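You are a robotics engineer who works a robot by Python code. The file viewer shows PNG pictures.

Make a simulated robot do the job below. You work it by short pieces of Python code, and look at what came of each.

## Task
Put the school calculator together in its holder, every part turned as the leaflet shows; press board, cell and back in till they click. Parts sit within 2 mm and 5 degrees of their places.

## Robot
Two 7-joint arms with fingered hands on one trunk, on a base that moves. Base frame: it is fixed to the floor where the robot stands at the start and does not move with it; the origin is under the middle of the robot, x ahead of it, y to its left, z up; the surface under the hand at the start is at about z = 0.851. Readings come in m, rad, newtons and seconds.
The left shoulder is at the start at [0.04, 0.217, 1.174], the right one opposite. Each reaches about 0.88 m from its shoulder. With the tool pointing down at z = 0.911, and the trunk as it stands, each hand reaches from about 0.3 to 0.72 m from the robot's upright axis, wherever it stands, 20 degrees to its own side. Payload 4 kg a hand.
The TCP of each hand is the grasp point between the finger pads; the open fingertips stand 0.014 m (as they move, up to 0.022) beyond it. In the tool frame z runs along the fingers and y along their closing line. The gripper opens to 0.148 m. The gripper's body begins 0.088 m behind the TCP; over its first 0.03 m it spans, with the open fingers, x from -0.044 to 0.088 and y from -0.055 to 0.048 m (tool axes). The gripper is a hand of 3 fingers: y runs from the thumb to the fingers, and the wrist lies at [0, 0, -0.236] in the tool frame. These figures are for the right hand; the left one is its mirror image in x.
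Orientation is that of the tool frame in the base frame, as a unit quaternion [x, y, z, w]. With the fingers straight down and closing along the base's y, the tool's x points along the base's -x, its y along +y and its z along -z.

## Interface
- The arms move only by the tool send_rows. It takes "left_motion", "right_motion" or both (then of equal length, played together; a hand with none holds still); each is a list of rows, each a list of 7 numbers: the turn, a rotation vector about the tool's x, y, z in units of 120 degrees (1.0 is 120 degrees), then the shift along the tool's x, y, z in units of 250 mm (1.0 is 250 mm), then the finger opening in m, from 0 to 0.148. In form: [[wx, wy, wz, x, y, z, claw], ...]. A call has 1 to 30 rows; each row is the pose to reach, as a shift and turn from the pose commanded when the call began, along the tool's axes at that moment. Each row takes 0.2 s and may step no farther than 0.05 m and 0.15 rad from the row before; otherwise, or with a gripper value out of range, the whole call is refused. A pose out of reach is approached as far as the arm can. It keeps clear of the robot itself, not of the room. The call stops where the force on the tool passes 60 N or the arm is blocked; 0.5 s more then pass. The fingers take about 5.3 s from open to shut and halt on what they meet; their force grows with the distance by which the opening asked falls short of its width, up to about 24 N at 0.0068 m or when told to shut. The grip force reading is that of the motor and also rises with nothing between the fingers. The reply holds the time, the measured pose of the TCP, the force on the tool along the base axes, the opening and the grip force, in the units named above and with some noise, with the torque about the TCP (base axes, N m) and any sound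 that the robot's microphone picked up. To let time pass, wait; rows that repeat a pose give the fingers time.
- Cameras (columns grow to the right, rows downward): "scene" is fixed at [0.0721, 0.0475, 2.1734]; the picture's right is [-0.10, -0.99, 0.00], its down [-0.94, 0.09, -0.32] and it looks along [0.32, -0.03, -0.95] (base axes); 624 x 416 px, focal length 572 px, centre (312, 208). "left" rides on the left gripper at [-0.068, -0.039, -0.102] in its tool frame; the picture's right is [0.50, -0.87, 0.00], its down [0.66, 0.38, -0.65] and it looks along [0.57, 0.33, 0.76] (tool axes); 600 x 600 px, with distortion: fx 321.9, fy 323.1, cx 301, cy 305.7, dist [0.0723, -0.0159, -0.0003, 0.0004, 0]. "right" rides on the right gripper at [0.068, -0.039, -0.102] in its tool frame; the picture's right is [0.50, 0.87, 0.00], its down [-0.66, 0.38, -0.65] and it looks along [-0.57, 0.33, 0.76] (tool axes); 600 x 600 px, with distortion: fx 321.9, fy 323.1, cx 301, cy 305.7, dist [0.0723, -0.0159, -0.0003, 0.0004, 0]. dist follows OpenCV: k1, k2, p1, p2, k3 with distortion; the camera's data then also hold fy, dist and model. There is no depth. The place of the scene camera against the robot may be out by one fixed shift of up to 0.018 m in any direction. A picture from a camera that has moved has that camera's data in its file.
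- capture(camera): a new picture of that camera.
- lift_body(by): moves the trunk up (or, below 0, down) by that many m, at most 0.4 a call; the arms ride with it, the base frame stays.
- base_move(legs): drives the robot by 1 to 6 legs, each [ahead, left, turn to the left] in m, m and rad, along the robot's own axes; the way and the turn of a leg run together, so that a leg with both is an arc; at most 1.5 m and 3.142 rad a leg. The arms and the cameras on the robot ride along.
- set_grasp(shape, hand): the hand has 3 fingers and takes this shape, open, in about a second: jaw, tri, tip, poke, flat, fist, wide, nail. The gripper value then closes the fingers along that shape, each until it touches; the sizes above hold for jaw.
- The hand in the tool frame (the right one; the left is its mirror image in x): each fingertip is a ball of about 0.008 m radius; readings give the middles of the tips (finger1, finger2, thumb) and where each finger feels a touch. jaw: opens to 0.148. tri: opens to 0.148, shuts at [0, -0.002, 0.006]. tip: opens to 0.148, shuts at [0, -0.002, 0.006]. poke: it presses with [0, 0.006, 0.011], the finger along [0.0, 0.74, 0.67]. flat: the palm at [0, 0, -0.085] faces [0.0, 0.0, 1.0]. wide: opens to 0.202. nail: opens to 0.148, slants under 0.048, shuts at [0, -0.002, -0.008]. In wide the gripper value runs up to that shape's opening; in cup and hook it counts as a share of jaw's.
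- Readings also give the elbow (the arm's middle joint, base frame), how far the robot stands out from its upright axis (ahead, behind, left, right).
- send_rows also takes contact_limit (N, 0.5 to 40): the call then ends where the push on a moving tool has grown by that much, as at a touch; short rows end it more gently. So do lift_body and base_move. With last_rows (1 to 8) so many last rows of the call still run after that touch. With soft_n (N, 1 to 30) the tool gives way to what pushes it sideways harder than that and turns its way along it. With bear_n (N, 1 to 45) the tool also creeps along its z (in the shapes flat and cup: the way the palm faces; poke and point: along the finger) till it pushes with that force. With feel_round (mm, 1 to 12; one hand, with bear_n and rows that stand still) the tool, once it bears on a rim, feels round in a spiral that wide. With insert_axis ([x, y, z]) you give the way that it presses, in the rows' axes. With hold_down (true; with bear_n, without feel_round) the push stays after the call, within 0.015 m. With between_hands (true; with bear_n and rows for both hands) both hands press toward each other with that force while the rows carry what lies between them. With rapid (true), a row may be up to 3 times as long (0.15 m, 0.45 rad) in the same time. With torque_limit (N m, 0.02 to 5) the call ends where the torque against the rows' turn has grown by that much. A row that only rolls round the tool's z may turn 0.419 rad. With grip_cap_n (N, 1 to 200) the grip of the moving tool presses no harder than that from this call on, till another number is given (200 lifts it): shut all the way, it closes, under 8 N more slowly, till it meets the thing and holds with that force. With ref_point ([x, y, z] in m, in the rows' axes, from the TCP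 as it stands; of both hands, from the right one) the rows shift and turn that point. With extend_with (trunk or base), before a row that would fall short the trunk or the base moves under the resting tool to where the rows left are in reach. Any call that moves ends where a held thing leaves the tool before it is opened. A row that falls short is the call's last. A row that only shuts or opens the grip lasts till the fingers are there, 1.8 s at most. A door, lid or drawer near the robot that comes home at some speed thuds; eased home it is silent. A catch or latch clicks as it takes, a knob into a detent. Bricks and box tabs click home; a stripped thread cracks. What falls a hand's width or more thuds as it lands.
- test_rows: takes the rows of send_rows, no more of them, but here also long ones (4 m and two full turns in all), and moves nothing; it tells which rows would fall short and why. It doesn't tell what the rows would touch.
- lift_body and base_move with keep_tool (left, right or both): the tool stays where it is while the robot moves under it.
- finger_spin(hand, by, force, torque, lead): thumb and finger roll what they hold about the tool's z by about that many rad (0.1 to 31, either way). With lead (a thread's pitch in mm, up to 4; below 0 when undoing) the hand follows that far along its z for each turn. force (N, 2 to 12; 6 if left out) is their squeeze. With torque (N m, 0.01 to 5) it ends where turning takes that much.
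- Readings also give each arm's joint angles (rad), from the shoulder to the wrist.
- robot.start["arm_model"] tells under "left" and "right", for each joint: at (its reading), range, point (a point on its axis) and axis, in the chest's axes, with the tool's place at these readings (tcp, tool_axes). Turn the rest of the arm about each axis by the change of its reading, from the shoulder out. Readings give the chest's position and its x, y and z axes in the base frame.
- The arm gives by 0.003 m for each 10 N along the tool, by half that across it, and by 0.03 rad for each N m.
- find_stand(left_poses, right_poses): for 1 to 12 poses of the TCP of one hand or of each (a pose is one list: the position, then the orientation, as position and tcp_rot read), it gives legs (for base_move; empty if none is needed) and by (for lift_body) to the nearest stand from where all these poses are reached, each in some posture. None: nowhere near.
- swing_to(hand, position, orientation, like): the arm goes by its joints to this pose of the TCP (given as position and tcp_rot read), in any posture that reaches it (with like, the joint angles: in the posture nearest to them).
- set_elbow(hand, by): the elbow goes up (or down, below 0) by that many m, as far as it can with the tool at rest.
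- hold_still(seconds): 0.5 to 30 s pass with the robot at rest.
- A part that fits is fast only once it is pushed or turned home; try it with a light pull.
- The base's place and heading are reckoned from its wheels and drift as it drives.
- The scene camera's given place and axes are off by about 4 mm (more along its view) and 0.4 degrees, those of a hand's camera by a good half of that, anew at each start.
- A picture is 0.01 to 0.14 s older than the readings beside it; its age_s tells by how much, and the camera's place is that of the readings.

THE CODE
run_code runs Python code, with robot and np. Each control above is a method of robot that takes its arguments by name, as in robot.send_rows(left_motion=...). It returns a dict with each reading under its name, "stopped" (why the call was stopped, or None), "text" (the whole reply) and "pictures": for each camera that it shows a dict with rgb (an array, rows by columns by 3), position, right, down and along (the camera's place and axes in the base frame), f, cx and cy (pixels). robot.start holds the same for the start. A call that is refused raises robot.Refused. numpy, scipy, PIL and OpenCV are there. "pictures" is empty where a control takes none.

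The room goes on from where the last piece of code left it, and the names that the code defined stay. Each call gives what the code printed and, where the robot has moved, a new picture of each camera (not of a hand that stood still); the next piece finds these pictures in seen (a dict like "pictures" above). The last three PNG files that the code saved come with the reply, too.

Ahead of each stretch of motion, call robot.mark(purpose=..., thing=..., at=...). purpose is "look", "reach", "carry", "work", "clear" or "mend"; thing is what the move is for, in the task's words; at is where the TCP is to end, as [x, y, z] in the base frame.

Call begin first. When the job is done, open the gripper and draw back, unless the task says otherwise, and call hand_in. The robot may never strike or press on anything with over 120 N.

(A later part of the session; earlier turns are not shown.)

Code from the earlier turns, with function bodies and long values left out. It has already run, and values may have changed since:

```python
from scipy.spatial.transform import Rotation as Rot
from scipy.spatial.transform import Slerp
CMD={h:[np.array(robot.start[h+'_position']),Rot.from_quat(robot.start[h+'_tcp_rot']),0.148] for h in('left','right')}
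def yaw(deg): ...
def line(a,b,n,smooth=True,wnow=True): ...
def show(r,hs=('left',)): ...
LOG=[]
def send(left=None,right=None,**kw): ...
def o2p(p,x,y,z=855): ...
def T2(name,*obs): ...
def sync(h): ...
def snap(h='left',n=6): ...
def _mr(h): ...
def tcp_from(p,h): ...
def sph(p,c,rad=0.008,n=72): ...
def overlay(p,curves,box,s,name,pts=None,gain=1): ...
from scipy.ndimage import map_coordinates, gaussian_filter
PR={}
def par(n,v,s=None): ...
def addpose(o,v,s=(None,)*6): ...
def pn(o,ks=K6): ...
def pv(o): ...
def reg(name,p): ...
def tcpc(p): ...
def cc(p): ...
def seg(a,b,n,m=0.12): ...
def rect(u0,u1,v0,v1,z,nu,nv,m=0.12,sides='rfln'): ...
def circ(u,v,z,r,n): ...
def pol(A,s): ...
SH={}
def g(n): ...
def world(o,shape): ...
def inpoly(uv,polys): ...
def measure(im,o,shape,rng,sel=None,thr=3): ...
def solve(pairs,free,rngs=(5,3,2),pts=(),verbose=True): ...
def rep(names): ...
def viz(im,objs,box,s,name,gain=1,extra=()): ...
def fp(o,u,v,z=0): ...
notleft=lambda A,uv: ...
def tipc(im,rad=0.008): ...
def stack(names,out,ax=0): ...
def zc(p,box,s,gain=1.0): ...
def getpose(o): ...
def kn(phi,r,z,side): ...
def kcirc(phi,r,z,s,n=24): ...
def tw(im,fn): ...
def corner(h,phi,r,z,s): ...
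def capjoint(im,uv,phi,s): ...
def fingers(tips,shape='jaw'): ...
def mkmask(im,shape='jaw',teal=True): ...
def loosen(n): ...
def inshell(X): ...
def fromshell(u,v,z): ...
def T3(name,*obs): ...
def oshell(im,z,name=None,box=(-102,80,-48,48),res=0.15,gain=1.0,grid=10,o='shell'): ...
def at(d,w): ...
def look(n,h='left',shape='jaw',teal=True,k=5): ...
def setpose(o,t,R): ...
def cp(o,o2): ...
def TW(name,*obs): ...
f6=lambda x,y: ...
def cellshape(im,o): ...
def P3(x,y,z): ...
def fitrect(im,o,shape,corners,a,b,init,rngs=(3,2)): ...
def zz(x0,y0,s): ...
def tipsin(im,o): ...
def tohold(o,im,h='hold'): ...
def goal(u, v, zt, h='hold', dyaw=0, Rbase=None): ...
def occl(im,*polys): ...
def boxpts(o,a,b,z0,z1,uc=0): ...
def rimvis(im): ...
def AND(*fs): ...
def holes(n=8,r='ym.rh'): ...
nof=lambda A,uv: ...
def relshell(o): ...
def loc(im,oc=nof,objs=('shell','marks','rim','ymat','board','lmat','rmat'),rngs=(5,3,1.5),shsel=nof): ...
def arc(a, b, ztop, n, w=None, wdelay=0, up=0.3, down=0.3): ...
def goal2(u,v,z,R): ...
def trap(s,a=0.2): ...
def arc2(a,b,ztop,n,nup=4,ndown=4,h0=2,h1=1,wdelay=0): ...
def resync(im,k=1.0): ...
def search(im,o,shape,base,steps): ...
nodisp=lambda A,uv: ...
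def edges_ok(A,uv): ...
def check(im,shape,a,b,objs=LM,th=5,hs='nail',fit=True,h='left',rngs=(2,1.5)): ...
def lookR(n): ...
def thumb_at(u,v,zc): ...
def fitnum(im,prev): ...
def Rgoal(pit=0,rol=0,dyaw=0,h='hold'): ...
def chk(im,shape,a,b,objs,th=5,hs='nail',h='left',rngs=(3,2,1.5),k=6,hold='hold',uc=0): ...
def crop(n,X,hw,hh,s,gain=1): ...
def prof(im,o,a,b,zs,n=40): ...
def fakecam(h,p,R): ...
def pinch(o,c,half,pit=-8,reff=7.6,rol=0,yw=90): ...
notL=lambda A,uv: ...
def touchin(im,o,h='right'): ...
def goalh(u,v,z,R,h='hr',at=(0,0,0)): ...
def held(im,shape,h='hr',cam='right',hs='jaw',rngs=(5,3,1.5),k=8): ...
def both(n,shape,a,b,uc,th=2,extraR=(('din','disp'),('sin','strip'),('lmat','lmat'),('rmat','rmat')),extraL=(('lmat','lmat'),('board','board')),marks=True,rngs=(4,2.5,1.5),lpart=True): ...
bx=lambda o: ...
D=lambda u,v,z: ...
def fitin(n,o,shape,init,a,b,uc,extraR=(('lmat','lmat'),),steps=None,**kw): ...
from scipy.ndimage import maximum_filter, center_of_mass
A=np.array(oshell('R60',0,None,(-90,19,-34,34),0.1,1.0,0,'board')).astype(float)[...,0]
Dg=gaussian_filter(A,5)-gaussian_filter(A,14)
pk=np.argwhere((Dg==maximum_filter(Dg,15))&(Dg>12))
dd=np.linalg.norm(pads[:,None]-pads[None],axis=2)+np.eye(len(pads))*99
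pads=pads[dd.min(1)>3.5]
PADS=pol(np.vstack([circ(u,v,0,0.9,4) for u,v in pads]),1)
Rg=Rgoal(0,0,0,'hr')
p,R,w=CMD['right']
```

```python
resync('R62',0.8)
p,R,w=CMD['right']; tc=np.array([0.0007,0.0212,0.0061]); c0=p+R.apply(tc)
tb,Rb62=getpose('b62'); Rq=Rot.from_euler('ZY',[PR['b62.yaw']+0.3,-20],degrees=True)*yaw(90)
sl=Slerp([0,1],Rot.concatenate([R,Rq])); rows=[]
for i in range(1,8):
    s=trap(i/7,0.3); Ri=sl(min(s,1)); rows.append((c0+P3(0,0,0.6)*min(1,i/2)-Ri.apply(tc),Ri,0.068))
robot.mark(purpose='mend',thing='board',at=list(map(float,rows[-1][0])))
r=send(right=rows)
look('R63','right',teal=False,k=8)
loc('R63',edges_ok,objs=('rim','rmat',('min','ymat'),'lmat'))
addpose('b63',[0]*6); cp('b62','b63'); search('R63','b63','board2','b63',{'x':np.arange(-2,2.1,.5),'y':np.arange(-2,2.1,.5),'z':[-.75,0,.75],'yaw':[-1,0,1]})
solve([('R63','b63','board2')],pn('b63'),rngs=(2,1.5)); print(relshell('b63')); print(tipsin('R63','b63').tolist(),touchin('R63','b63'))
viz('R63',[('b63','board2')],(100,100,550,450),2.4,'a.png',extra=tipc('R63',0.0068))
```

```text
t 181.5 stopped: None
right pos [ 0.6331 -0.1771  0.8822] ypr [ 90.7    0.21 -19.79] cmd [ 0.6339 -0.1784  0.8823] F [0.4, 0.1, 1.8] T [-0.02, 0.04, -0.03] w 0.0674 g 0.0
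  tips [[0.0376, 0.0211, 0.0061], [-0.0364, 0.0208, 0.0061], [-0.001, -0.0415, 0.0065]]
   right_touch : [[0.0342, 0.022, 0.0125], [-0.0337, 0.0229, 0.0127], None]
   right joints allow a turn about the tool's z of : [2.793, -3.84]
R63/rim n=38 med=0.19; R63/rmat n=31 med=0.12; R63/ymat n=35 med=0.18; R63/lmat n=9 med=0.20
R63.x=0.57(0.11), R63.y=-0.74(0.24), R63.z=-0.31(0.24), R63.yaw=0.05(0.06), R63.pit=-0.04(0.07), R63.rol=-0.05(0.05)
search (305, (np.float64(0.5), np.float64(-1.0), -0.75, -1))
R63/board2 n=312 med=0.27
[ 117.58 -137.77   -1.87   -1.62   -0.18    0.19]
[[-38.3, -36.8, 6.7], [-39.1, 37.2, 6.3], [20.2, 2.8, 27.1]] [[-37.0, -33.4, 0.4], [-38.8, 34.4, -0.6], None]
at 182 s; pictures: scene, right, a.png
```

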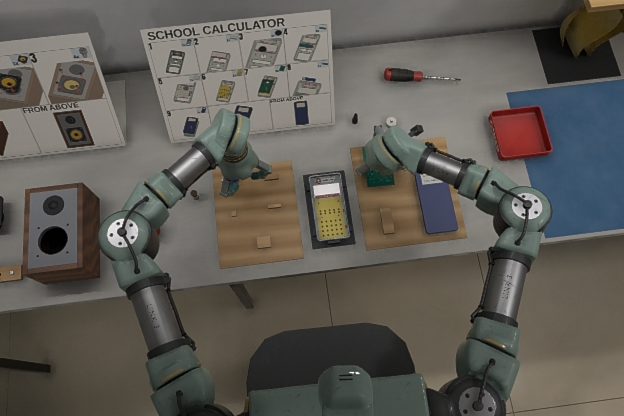

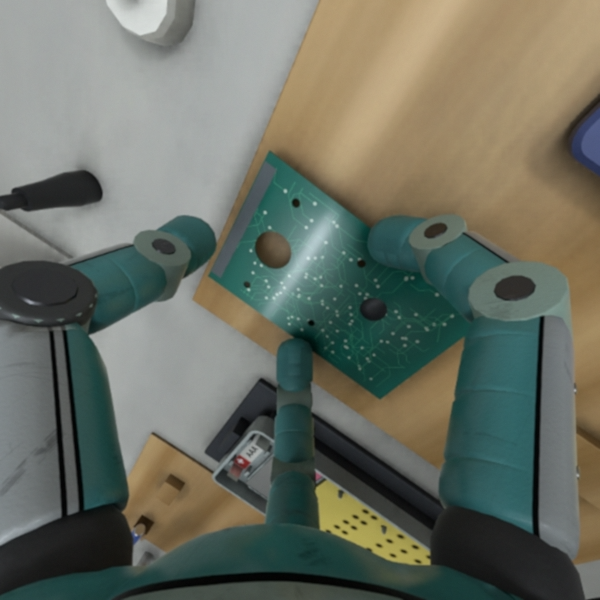

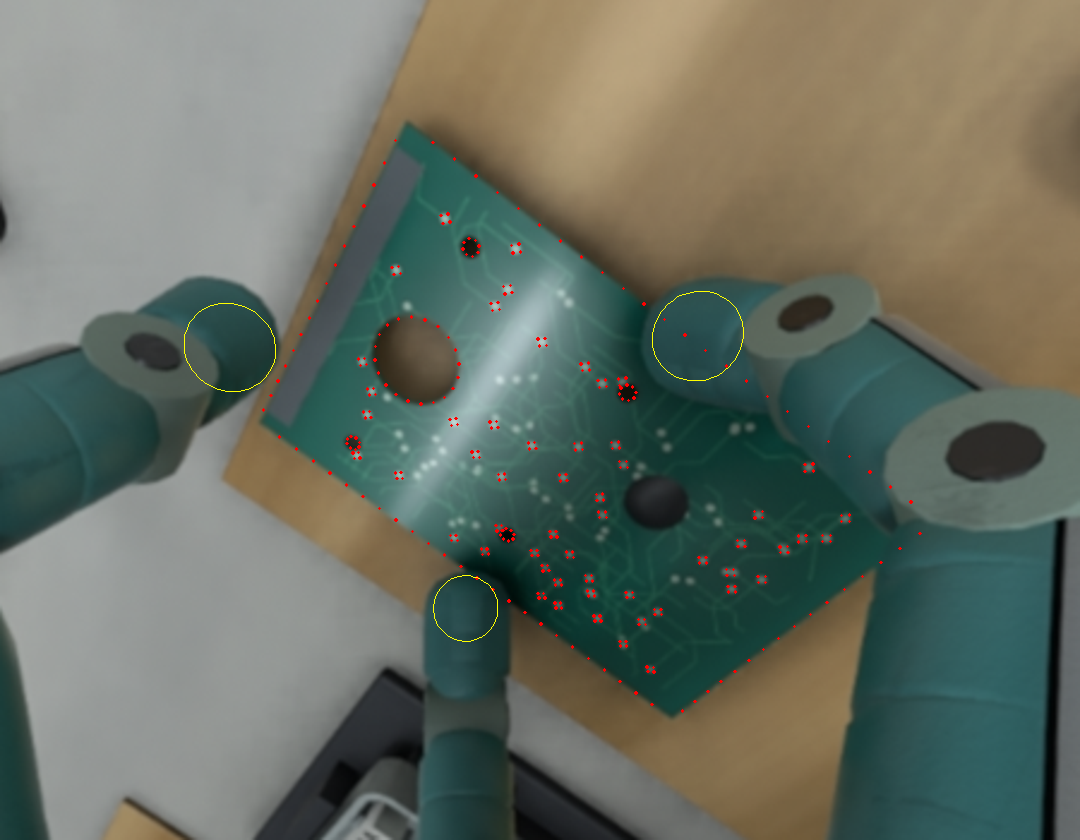

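```python
p,R,w=CMD['right']
r=send(right=[(p,R,0.056)]*4,grip_cap_n=2)
look('R64','right',teal=False,k=8); tohold('b63','R63','hr'); search('R64','hr@R64','board2','hr',{'x':np.arange(-1.5,1.6,.5),'y':np.arange(-4,1.1,.5),'z':[-1.5,-.75,0,.75]})
held('R64','board2',rngs=(2,1.5))
viz('R64',[('hr@R64','board2')],(100,100,550,450),2.4,'a.png',extra=tipc('R64',0.0068))
```

```text
t 187.3 stopped: None
right pos [ 0.6331 -0.1771  0.8818] ypr [ 90.78   0.22 -19.78] cmd [ 0.6339 -0.1784  0.8823] F [-0.1, -0.2, 0.3] T [0.03, 0.03, 0.01] w 0.0617 g 1.9
  tips [[0.0344, 0.0198, 0.0057], [-0.0349, 0.019, 0.0059], [-0.0002, -0.0367, 0.0044]]
   left_mean force : [-0.08, 0.02, -0.05]
   right_mean force : [-0.34, -0.02, 0.92]
   right_touch : [[0.0338, 0.0221, 0.0132], [-0.0338, 0.0222, 0.0133], None]
   right joints allow a turn about the tool's z of : [2.793, -3.84]
search (302, (np.float64(-0.5), np.float64(-1.0), 0.75))
R64/board2 n=302 med=0.28
hr.x=1.27(0.08), hr.y=-14.58(0.05), hr.z=25.22(0.15), hr.yaw=-89.06(0.07), hr.pit=-19.57(0.13), hr.rol=-180.32(0.15)
[[-38.4, -33.7, 6.9], [-38.7, 35.6, 7.0], [13.8, 1.7, 27.0]] [[-38.1, -33.1, -1.0], [-39.2, 34.5, -1.1], None]
rel [ 118.2  -136.96   -1.5    -1.64   -0.17   -0.18]
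at 187 s; pictures: scene, right, a.png
```

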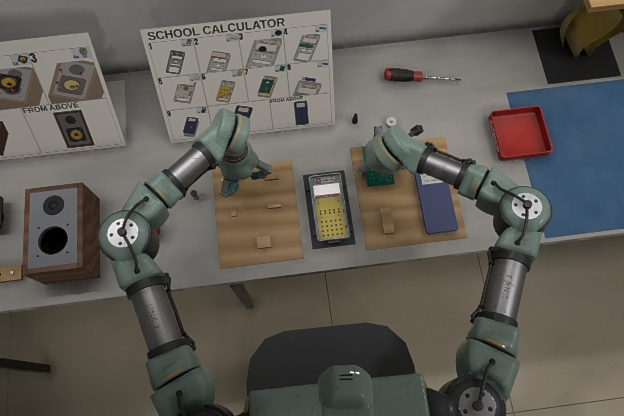

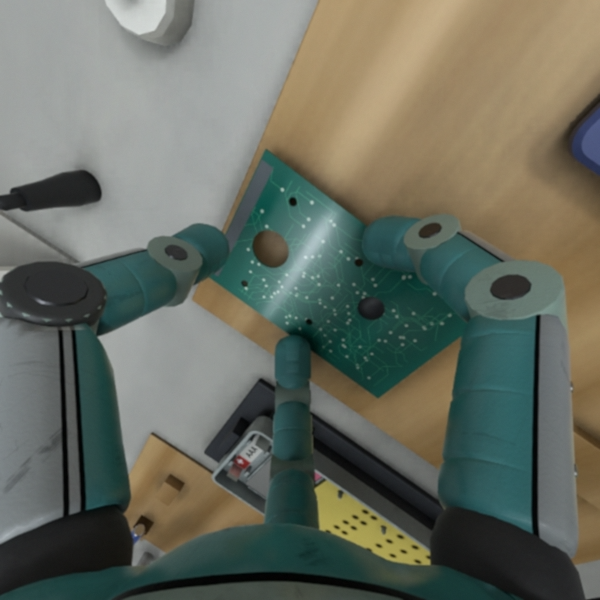

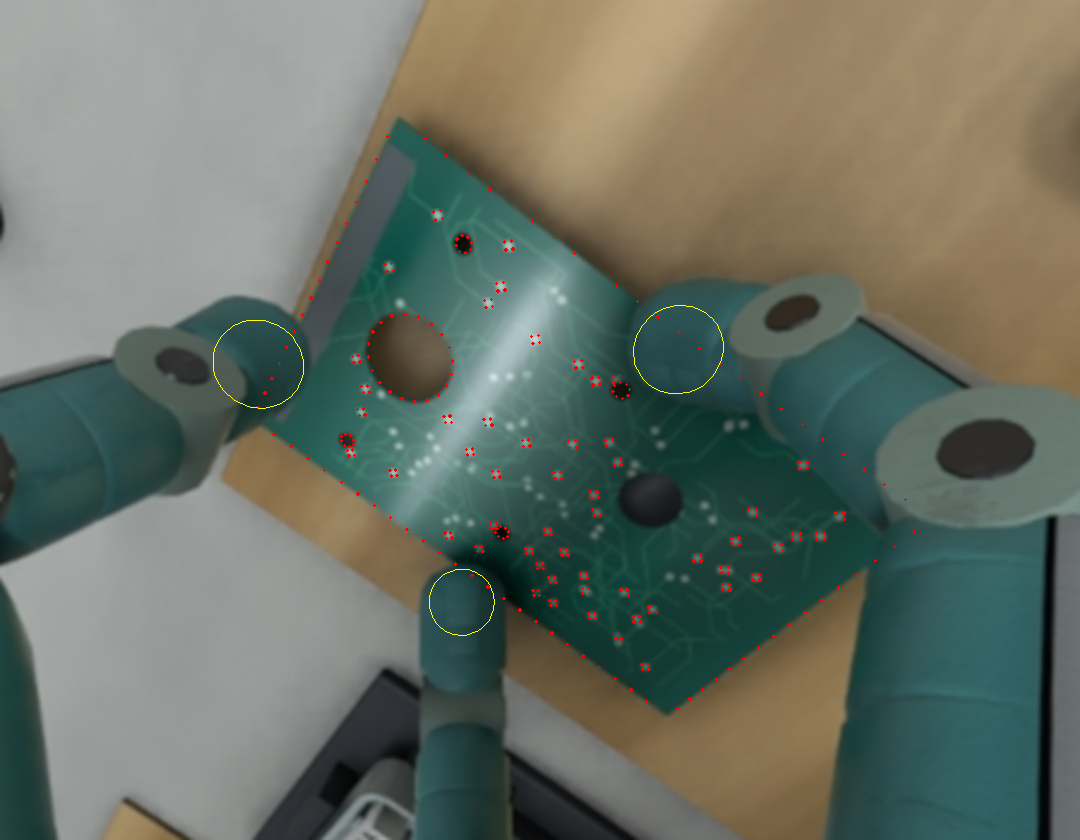

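```python
Rg=Rgoal(0,0,0,'hr')
robot.mark(purpose='carry',thing='board',at=list(map(float,goalh(0,0,12,Rg))))
p,R,w=CMD['right']
r=send(right=line(CMD['right'],(p+P3(0,0,6),R,w),3))
held('R65','board2',rngs=(3,2,1.5))
viz('R65',[('hr@R65','board2')],(100,100,550,450),2.2,'a.png',extra=tipc('R65',0.0068))
```

```text
t 188.3 stopped: None
right pos [ 0.6319 -0.1772  0.8885] ypr [ 90.78   0.22 -19.78] cmd [ 0.6339 -0.1784  0.8883] F [0.9, -0.3, 0.4] T [0.05, 0.03, 0.0] w 0.0616 g 2.0
  tips [[0.0344, 0.0198, 0.0057], [-0.0349, 0.019, 0.0059], [-0.0002, -0.0367, 0.0044]]
   right_touch : [[0.0342, 0.0217, 0.013], [-0.0335, 0.022, 0.0142], None]
   right joints allow a turn about the tool's z of : [2.793, -3.84]
R65/board2 n=303 med=0.29
hr.x=1.20(0.09), hr.y=-14.45(0.06), hr.z=25.56(0.16), hr.yaw=-89.08(0.07), hr.pit=-20.10(0.13), hr.rol=-180.39(0.15)
[[-38.5, -33.8, 6.8], [-38.7, 35.5, 7.0], [13.6, 1.6, 27.5]] [[-37.8, -33.6, -0.7], [-38.7, 34.1, -1.8], None]
rel [ 117.79 -136.68    4.23   -1.54    0.32   -0.32]
at 188 s; pictures: scene, right, a.png
```

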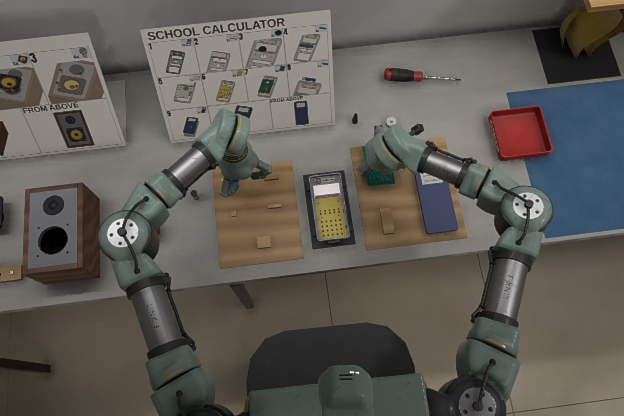

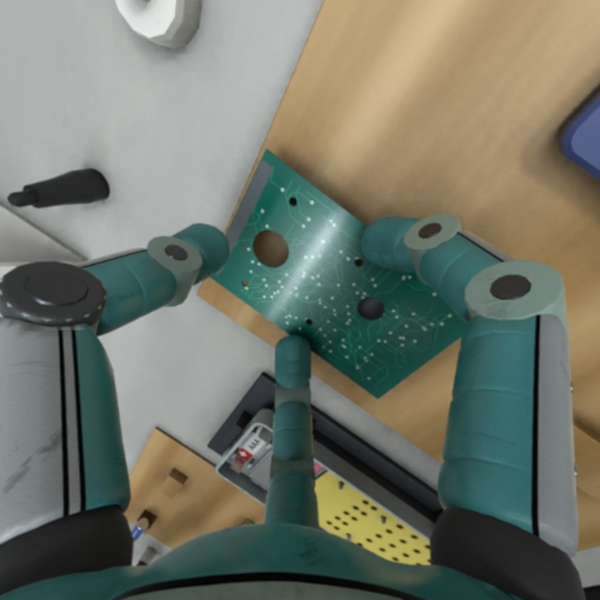

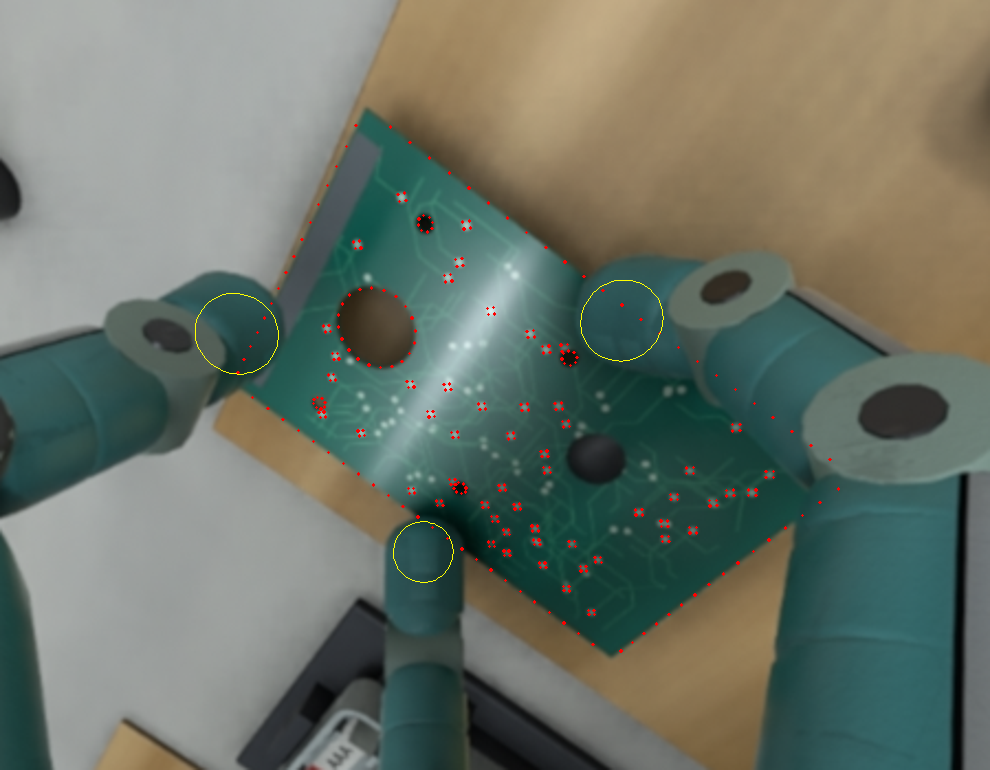

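```python
Rg=Rgoal(3,0,0,'hr'); pg=goalh(-38.5,0,15,Rg,at=(-38.5,0,0)); print(pg)
resync('R65',0.5)
r=send(right=arc2(CMD['right'],(pg,Rg,0.056),pg[2]+0.011,14,nup=5,ndown=4,h0=1,h1=1))
held('R66','board2',rngs=(3,2,1.5))
look('L66','left',shape='nail',teal=False,k=8)
viz('R66',[('hr@R66','board2'),('shell','rim'),('din','disp')],(0,0,600,600),2,'a.png',extra=tipc('R66',0.0068))
viz('L66',[('hr@R66','board'),('shell','rim')],(110,360,360,510),5,'b.png')
```

```text
[ 0.5116 -0.0449  0.8979]
t 191.5 stopped: None
right pos [ 0.5122 -0.0442  0.8984] ypr [ 92.29   0.02 -17.25] cmd [ 0.5116 -0.0449  0.8979] F [0.1, -0.3, 0.0] T [0.0, 0.03, -0.03] w 0.0616 g 1.9
  tips [[0.0344, 0.0198, 0.0057], [-0.0349, 0.019, 0.0059], [-0.0002, -0.0367, 0.0044]]
   right_touch : [[0.0335, 0.0224, 0.0138], [-0.0333, 0.0221, 0.0138], None]
   right joints allow a turn about the tool's z of : [2.269, -4.363]
R66/board2 n=300 med=0.31
hr.x=1.06(0.09), hr.y=-14.37(0.06), hr.z=25.82(0.16), hr.yaw=-89.20(0.08), hr.pit=-20.38(0.14), hr.rol=-180.34(0.16)
[[-38.6, -33.9, 6.9], [-38.7, 35.4, 7.1], [13.5, 1.4, 27.9]] [[-38.2, -32.9, -1.6], [-38.8, 33.9, -1.4], None]
rel [ 0.78  0.75 12.74  0.06  3.15 -0.11]
at 191 s; pictures: scene, right, a.png, b.png
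```

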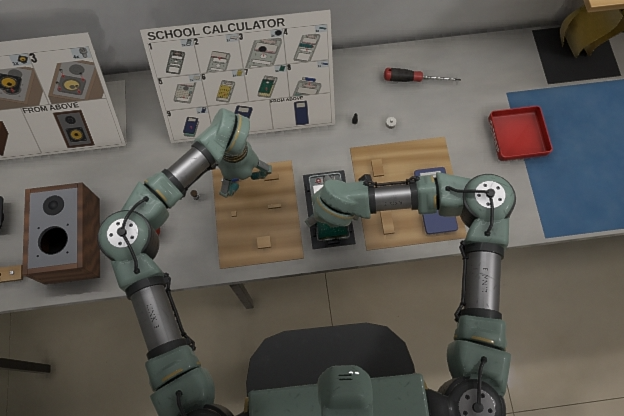

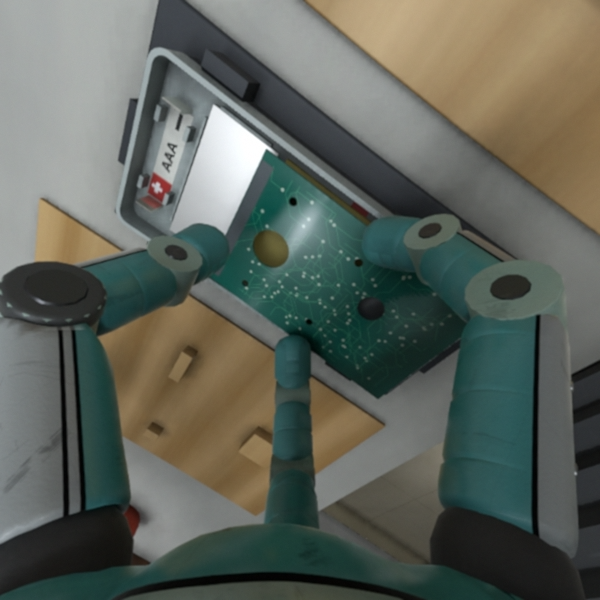

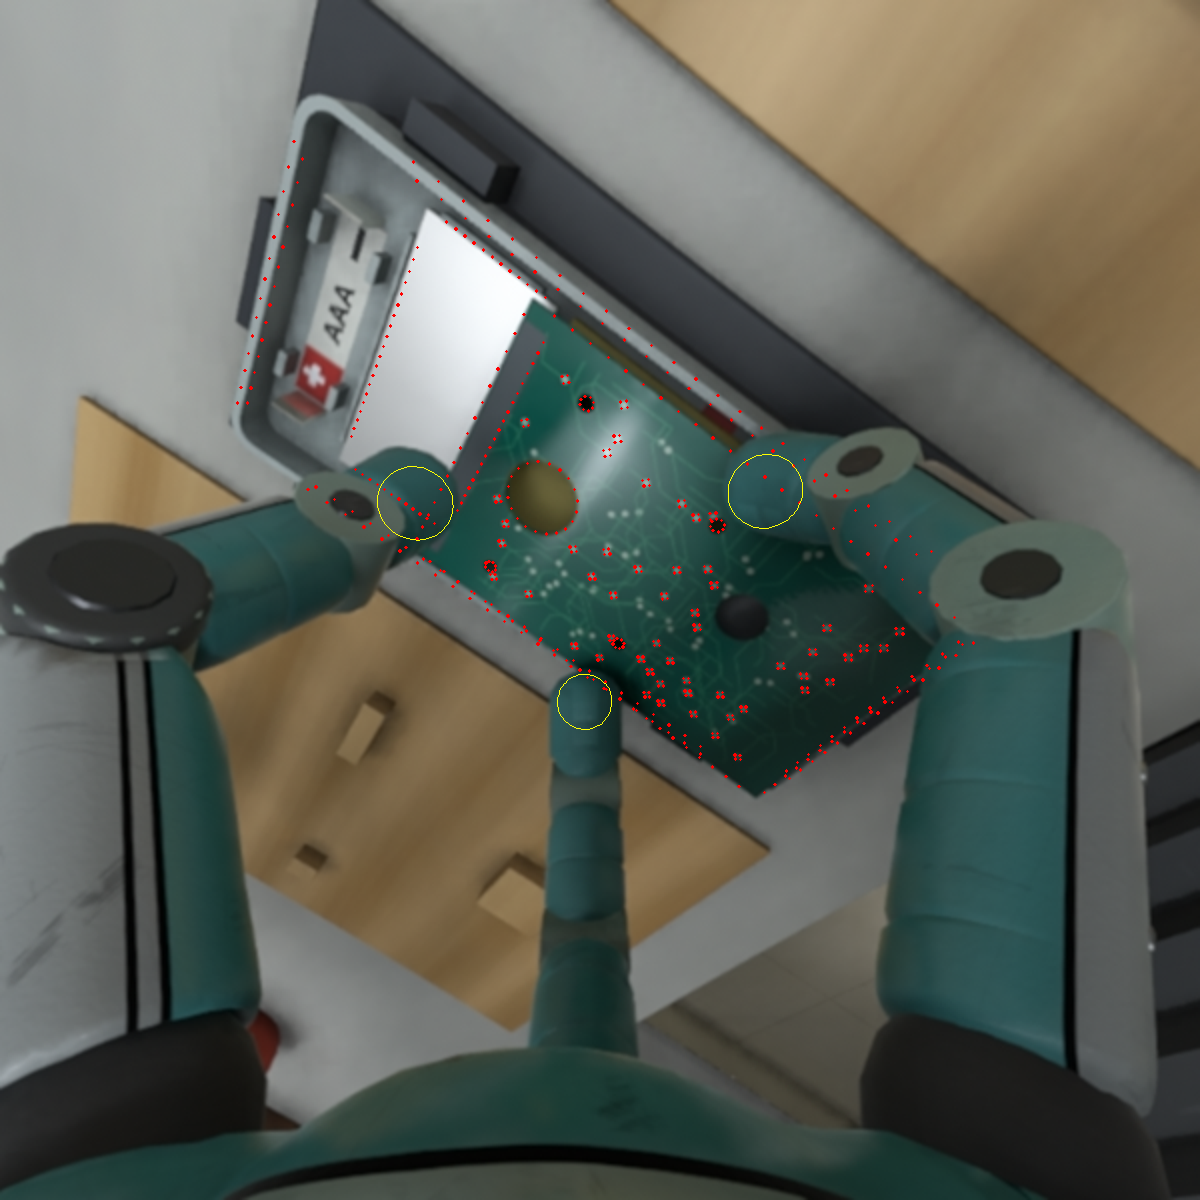

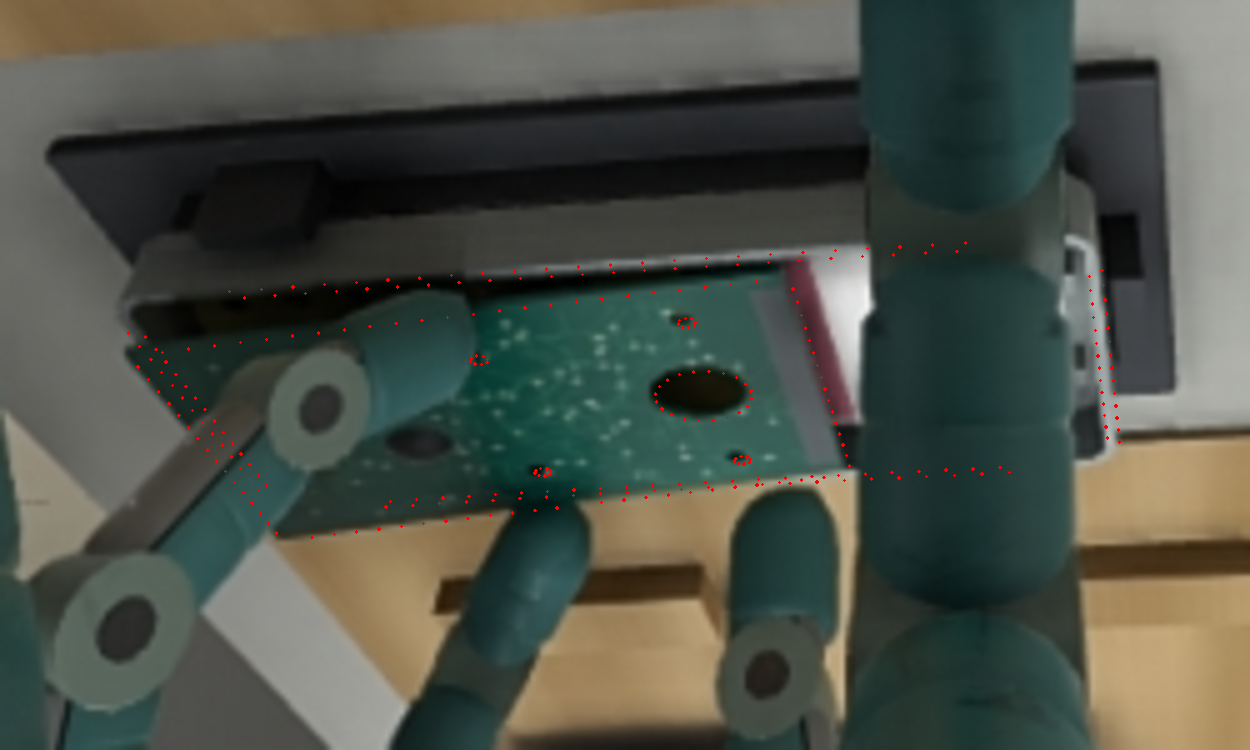

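```python
both(66,'board2',54.8,34,-35.55,extraR=(('din','disp'),),extraL=(('lmat','lmat'),('din','disp')))
both(66,'board',54.8,34,-35.55,extraR=(('din','disp'),),extraL=(('lmat','lmat'),('din','disp')))
both(66,'board',54.8,34,-35.55,extraR=(('din','disp'),('lmat','lmat')),extraL=(('lmat','lmat'),))
t,R=getpose('hr@R66')
def holesin(o,th=1.3):
    t,R=getpose(o)
    print([np.round(inshell(t+R.apply([q[0]/1000,q[1]/1000,-th/1000]))-[q[0],q[1],0],2).tolist() for q in((0,24),(0,-24),(-36.63,20),(-36.63,-20))])
holesin('hr@R66')
```

```text
R66/rim n=64 med=0.16; R66/marks n=13 med=0.16; R66/disp n=32 med=0.08
right only [ 0.25  0.96 12.23  0.01  3.19 -0.16]
L66/rim n=37 med=0.21; L66/lmat n=55 med=0.11; L66/disp n=0 med=-1.00
R66/rim n=65 med=0.21; R66/marks n=13 med=0.18; R66/disp n=32 med=0.09; L66/rim n=37 med=0.24; L66/lmat n=56 med=0.11; L66/disp n=0 med=-1.00; R66/board2 n=299 med=0.31; L66/board2 n=212 med=0.18
both [ 0.21  0.76 12.72  0.04  3.27 -0.34]
R66.x=-0.55(0.09), R66.y=0.13(0.06), R66.z=-0.18(0.11), R66.yaw=-0.02(0.05), R66.pit=0.15(0.08), R66.rol=-0.09(0.09)
[[-37.9, -33.0, 21.8], [-38.1, 36.3, 21.7], [15.2, 2.4, 39.5]]
R66/rim n=65 med=0.16; R66/marks n=13 med=0.16; R66/disp n=32 med=0.08
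right only [ 0.26  0.85 12.46  0.01  3.16 -0.31]
L66/rim n=32 med=0.18; L66/lmat n=56 med=0.14; L66/disp n=0 med=-1.00
R66/rim n=65 med=0.15; R66/marks n=14 med=0.16; R66/disp n=32 med=0.09; L66/rim n=32 med=0.18; L66/lmat n=56 med=0.11; L66/disp n=0 med=-1.00; R66/board n=96 med=0.35; L66/board n=85 med=0.15
both [ 0.28  0.78 12.65  0.03  3.27 -0.49]
R66.x=-0.47(0.10), R66.y=0.30(0.06), R66.z=-0.68(0.15), R66.yaw=-0.07(0.06), R66.pit=-0.01(0.09), R66.rol=-0.08(0.09)
[[-37.8, -32.8, 21.2], [-37.9, 36.5, 21.1], [15.3, 2.5, 39.1]]
R66/rim n=64 med=0.24; R66/marks n=11 med=0.31; R66/disp n=32 med=0.21; R66/lmat n=44 med=0.28
right only [ 0.12  0.57 13.18  0.21  3.51 -0.5 ]
L66/rim n=32 med=0.18; L66/lmat n=57 med=0.11
R66/rim n=64 med=0.19; R66/marks n=11 med=0.27; R66/disp n=32 med=0.17; R66/lmat n=44 med=0.28; L66/rim n=32 med=0.18; L66/lmat n=55 med=0.11; R66/board n=98 med=0.35; L66/board n=86 med=0.15
both [ 0.24  0.76 12.69  0.07  3.34 -0.35]
R66.x=-0.42(0.08), R66.y=0.10(0.05), R66.z=-0.26(0.12), R66.yaw=0.12(0.04), R66.pit=0.24(0.05), R66.rol=-0.06(0.04)
[[-37.7, -33.1, 21.7], [-38.0, 36.2, 21.7], [15.4, 2.4, 39.4]]
[[0.13, 0.75, 11.25], [0.21, 0.76, 11.54], [0.2, 0.71, 13.4], [0.26, 0.71, 13.65]]
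at 191 s; pictures: none, as the robot has not moved
```

```python
resync('R66',1.0)
Rg=Rgoal(6,0,0,'hr'); pg=goalh(0.1,-0.1,6.1,Rg,at=(0,0,-1.3))
rows=line(CMD['right'],(pg,Rg,0.056),4)
rows=[(np.array([q[0][0],pg[1],q[0][2]]),q[1],q[2]) for q in rows]
r=send(right=rows,contact_limit=2.5)
held('R67','board2',rngs=(3,2,1.5)); look('L67','left',shape='nail',teal=False,k=8)
both(67,'board2',54.8,34,-35.55,extraR=(('din','disp'),),extraL=(('lmat','lmat'),)); holesin('hr@R67')
viz('R67',[('hr@R67','board'),('shell','rim')],(100,40,500,420),3,'a.png')
```

```text
t 192.9 stopped: None
right pos [ 0.5121 -0.0453  0.8936] ypr [ 92.42  -0.43 -14.39] cmd [ 0.5129 -0.0451  0.8933] F [0.2, -0.2, -0.4] T [0.01, 0.01, 0.01] w 0.0616 g 2.5
  tips [[0.0344, 0.0198, 0.0057], [-0.0349, 0.019, 0.0059], [-0.0002, -0.0367, 0.0044]]
   right_touch : [[0.0334, 0.0225, 0.0136], [-0.0333, 0.0219, 0.0145], None]
   right joints allow a turn about the tool's z of : [2.443, -4.363]
R67/board2 n=287 med=0.35
hr.x=1.27(0.10), hr.y=-14.52(0.08), hr.z=25.45(0.19), hr.yaw=-89.09(0.08), hr.pit=-20.12(0.15), hr.rol=-180.40(0.17)
[[-38.5, -33.7, 6.7], [-38.7, 35.6, 6.9], [13.6, 1.6, 27.4]] [[-38.4, -32.7, -1.7], [-38.5, 34.0, -2.2], None]
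rel [0.17 0.03 7.87 0.06 5.72 0.22]
R67/rim n=74 med=0.15; R67/marks n=12 med=0.20; R67/disp n=31 med=0.07
right only [ 0.25 -0.19  7.81 -0.01  5.77  0.17]
L67/rim n=21 med=0.28; L67/lmat n=56 med=0.10
R67/rim n=74 med=0.13; R67/marks n=12 med=0.27; R67/disp n=31 med=0.09; L67/rim n=21 med=0.27; L67/lmat n=56 med=0.10; R67/board2 n=288 med=0.36; L67/board2 n=205 med=0.20
both [ 0.23 -0.18  7.81  0.12  5.9   0.05]
R67.x=0.08(0.09), R67.y=-0.21(0.06), R67.z=0.02(0.11), R67.yaw=-0.01(0.05), R67.pit=0.07(0.08), R67.rol=-0.07(0.09)
[[-37.4, -34.0, 18.3], [-37.6, 35.3, 18.7], [16.5, 1.3, 33.8]]
[[0.05, -0.18, 6.54], [0.15, -0.18, 6.49], [0.26, -0.25, 10.3], [0.33, -0.25, 10.26]]
at 193 s; pictures: scene, right, a.png
```

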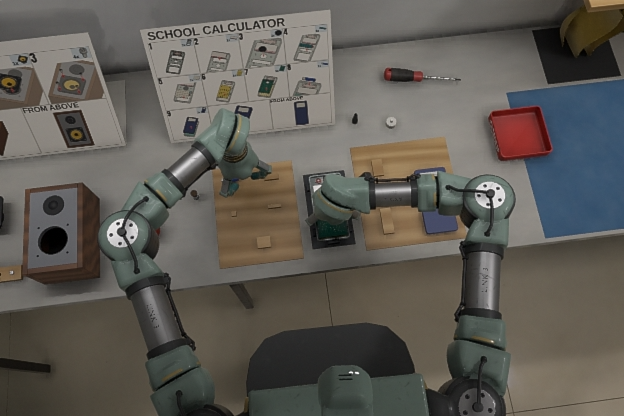

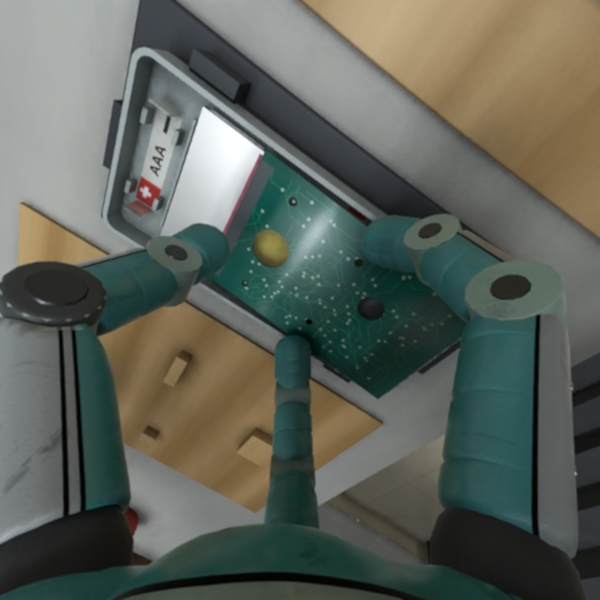

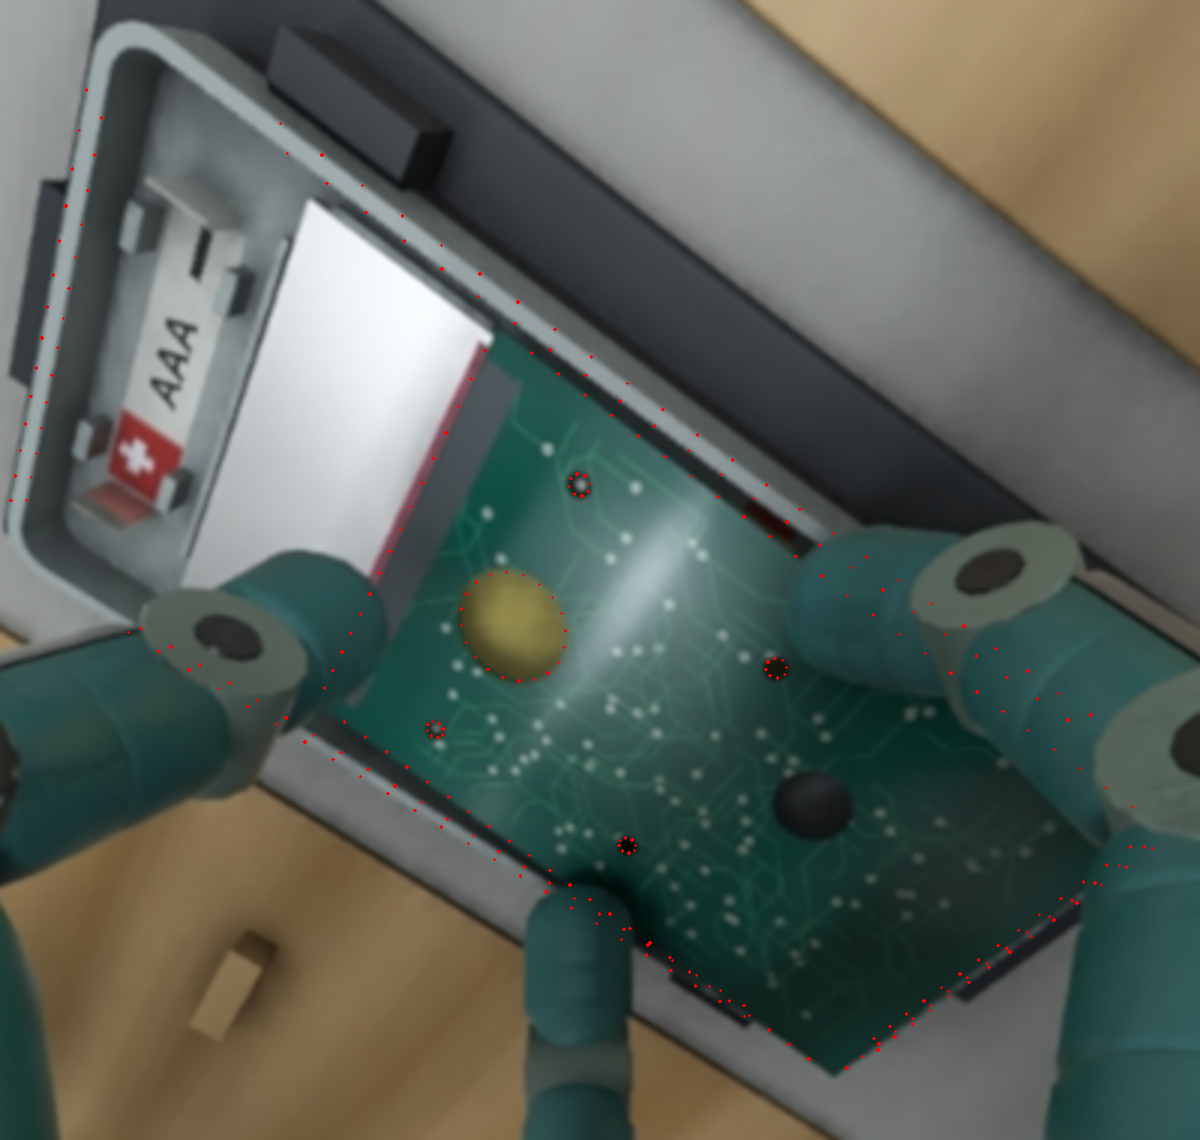

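```python
p,R,w=CMD['right']
r=send(right=[(p+D(0.5,0,0.2),R,0.0655),(p+D(1.0,0,0.4),R,0.0655)])
look('R68','right',teal=False,k=8); tohold('hr@R67','R68','hr'); search('R68','hr@R68','board2','hr',{'x':np.arange(-1,1.1,.5),'y':np.arange(-1.5,2.1,.5),'z':np.arange(-.75,3,.75),'pit':[-2,-1,0,1]})
held('R68','board2',rngs=(2,1.5)); look('L68','left',shape='nail',teal=False,k=8)
both(68,'board2',54.8,34,-35.55,extraR=(('din','disp'),),extraL=(('lmat','lmat'),)); holesin('hr@R68')
viz('R68',[('hr@R68','boo'),('shell','rim')],(100,40,500,420),3,'a.png')
```

```text
t 193.7 stopped: None
right pos [ 0.515  -0.0457  0.8944] ypr [ 92.34  -0.44 -14.56] cmd [ 0.5139 -0.045   0.8937] F [0.8, -0.3, -0.6] T [-0.01, -0.01, 0.02] w 0.0645 g 0.0
  tips [[0.0356, 0.0201, 0.0056], [-0.0358, 0.0208, 0.0063], [0.0005, -0.0407, 0.006]]
   right_touch : [[0.0338, 0.0233, 0.0147], None, None]
   right joints allow a turn about the tool's z of : [2.443, -4.363]
search (303, (np.float64(0.0), np.float64(0.0), np.float64(0.75), 0))
R68/board2 n=296 med=0.35
hr.x=0.91(0.09), hr.y=-13.06(0.06), hr.z=26.10(0.16), hr.yaw=-89.09(0.08), hr.pit=-20.73(0.14), hr.rol=179.74(0.16)
[[-37.7, -35.2, 7.5], [-39.2, 36.1, 6.5], [18.7, 0.7, 28.6]] [[-37.5, -33.5, -2.2], None, None]
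rel [ 0.44 -0.31  7.26  0.06  6.29  0.43]
R68/rim n=73 med=0.13; R68/marks n=13 med=0.26; R68/disp n=30 med=0.08
right only [ 0.34 -0.14  6.94  0.02  6.35  0.37]
L68/rim n=23 med=0.25; L68/lmat n=57 med=0.09
R68/rim n=73 med=0.12; R68/marks n=13 med=0.38; R68/disp n=30 med=0.10; L68/rim n=23 med=0.27; L68/lmat n=57 med=0.09; R68/board2 n=296 med=0.36; L68/board2 n=202 med=0.24
both [ 0.35 -0.25  7.21  0.09  6.45 -0.04]
R68.x=-0.10(0.09), R68.y=0.17(0.06), R68.z=-0.17(0.10), R68.yaw=-0.00(0.06), R68.pit=0.10(0.08), R68.rol=-0.14(0.08)
[[-36.4, -35.5, 18.5], [-38.0, 35.9, 18.1], [22.1, 0.4, 33.4]]
[[0.17, -0.25, 5.9], [0.25, -0.25, 5.93], [0.41, -0.31, 10.01], [0.47, -0.31, 10.04]]
at 194 s; pictures: scene, a.png
```

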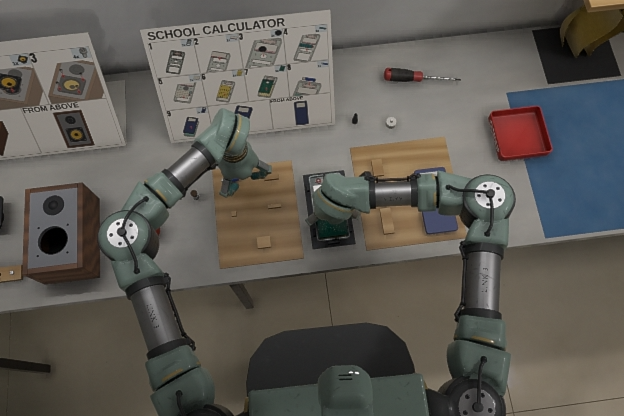

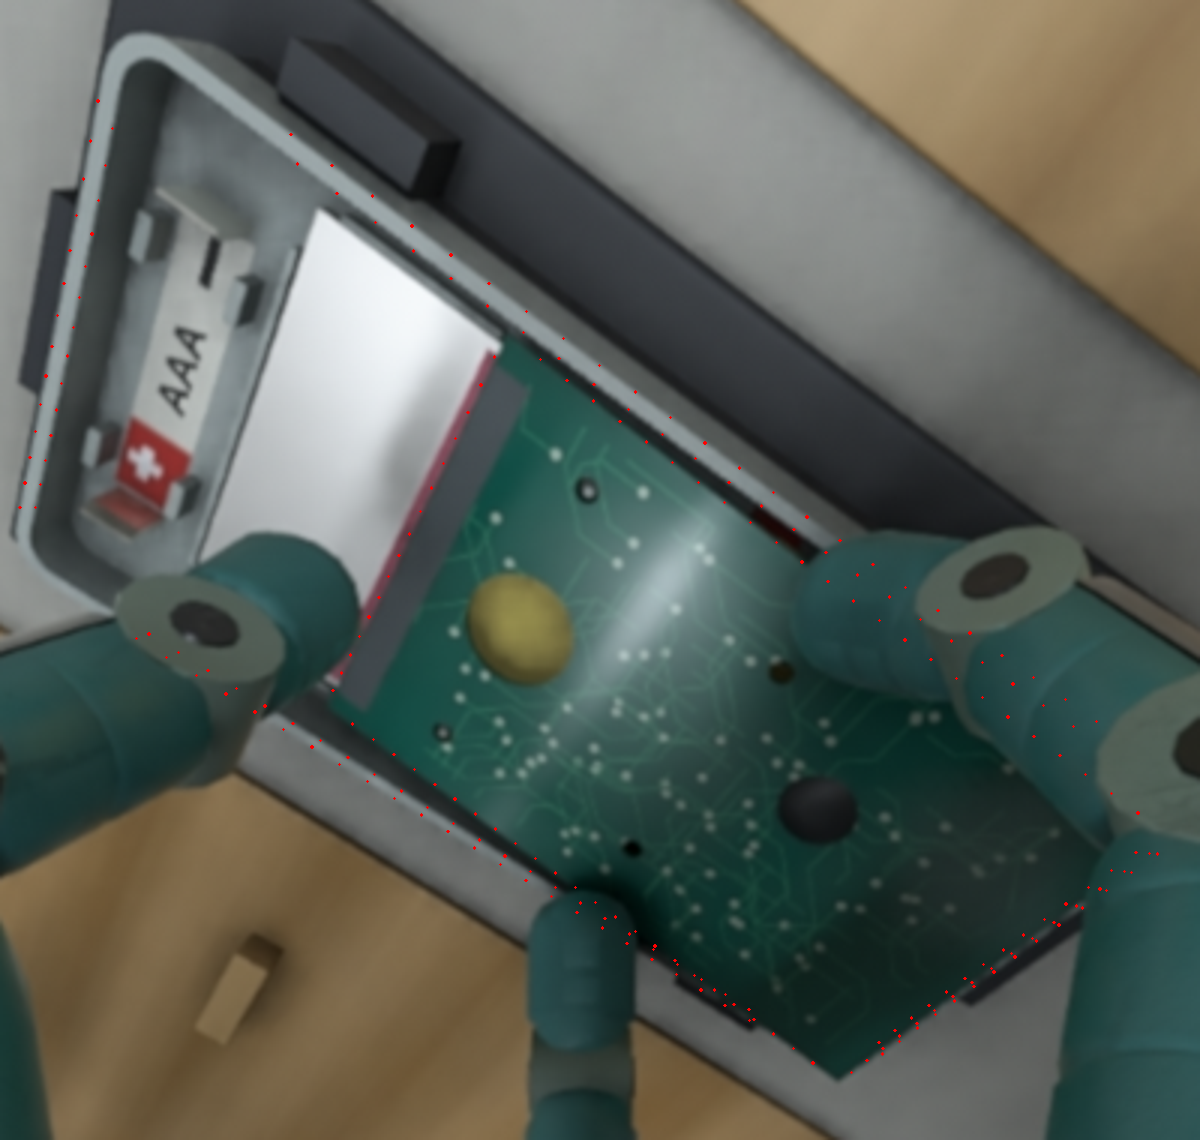

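```python
p,R,w=CMD['right']
robot.mark(purpose='clear',thing='board',at=list(map(float,p+D(1.5,0.2,1.5))))
r=send(right=[(p+D(0.7,0.1,0.5),R,0.069),(p+D(1.3,0.2,1.1),R,0.0725),(p+D(1.5,0.2,1.5),R,0.076)])
look('R69','right',teal=False,k=8); look('L69','left',shape='nail',teal=False,k=8)
addpose('bin',[0]*6)
fitin(69,'bin','board2',(0,0,5),54.8,34,-35.55,extraR=(('din','disp'),),extraL=(('lmat','lmat'),),steps={'z':np.arange(-1,3.5,.5),'x':[-1,0,1],'y':[-1,0,1],'pit':[-2,0,2]}); holesin('bin')
viz('R69',[('bin','boo'),('shell','rim')],(100,40,500,420),3,'a.png')
viz('L69',[],(110,360,360,510),5,'b.png')
```

```text
t 195.1 stopped: None
right pos [ 0.5149 -0.0452  0.8959] ypr [ 92.4   -0.27 -14.55] cmd [ 0.5154 -0.0448  0.8952] F [-1.1, 0.6, -0.9] T [0.01, 0.01, 0.0] w 0.0747 g 0.2
  tips [[0.0391, 0.0234, 0.0061], [-0.0391, 0.0229, 0.0057], [0.0006, -0.0449, 0.0059]]
   right joints allow a turn about the tool's z of : [2.443, -4.363]
search (302, (np.float64(0.0), 0, 0, 0))
R69/board2 n=281 med=0.30
R69/rim n=91 med=0.12; R69/marks n=11 med=0.23; R69/disp n=30 med=0.22
right only [-0.06 -0.14  5.57 -0.   -0.09  0.21]
L69/rim n=26 med=0.36; L69/lmat n=57 med=0.10
R69/rim n=91 med=0.13; R69/marks n=12 med=0.21; R69/disp n=30 med=0.21; L69/rim n=26 med=0.37; L69/lmat n=56 med=0.09; R69/board2 n=302 med=0.31; L69/board2 n=217 med=0.24
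both [-0.04 -0.09  5.45  0.06 -0.01  0.34]
R69.x=0.13(0.09), R69.y=0.08(0.06), R69.z=-0.19(0.07), R69.yaw=0.03(0.05), R69.pit=0.12(0.07), R69.rol=-0.07(0.08)
[[-38.9, -38.3, 18.8], [-39.8, 39.9, 19.7], [26.6, 1.1, 36.1]]
[[-0.06, -0.09, 4.29], [-0.01, -0.09, 4.01], [-0.06, -0.12, 4.26], [-0.02, -0.12, 4.02]]
at 195 s; pictures: scene, right, a.png, b.png
```

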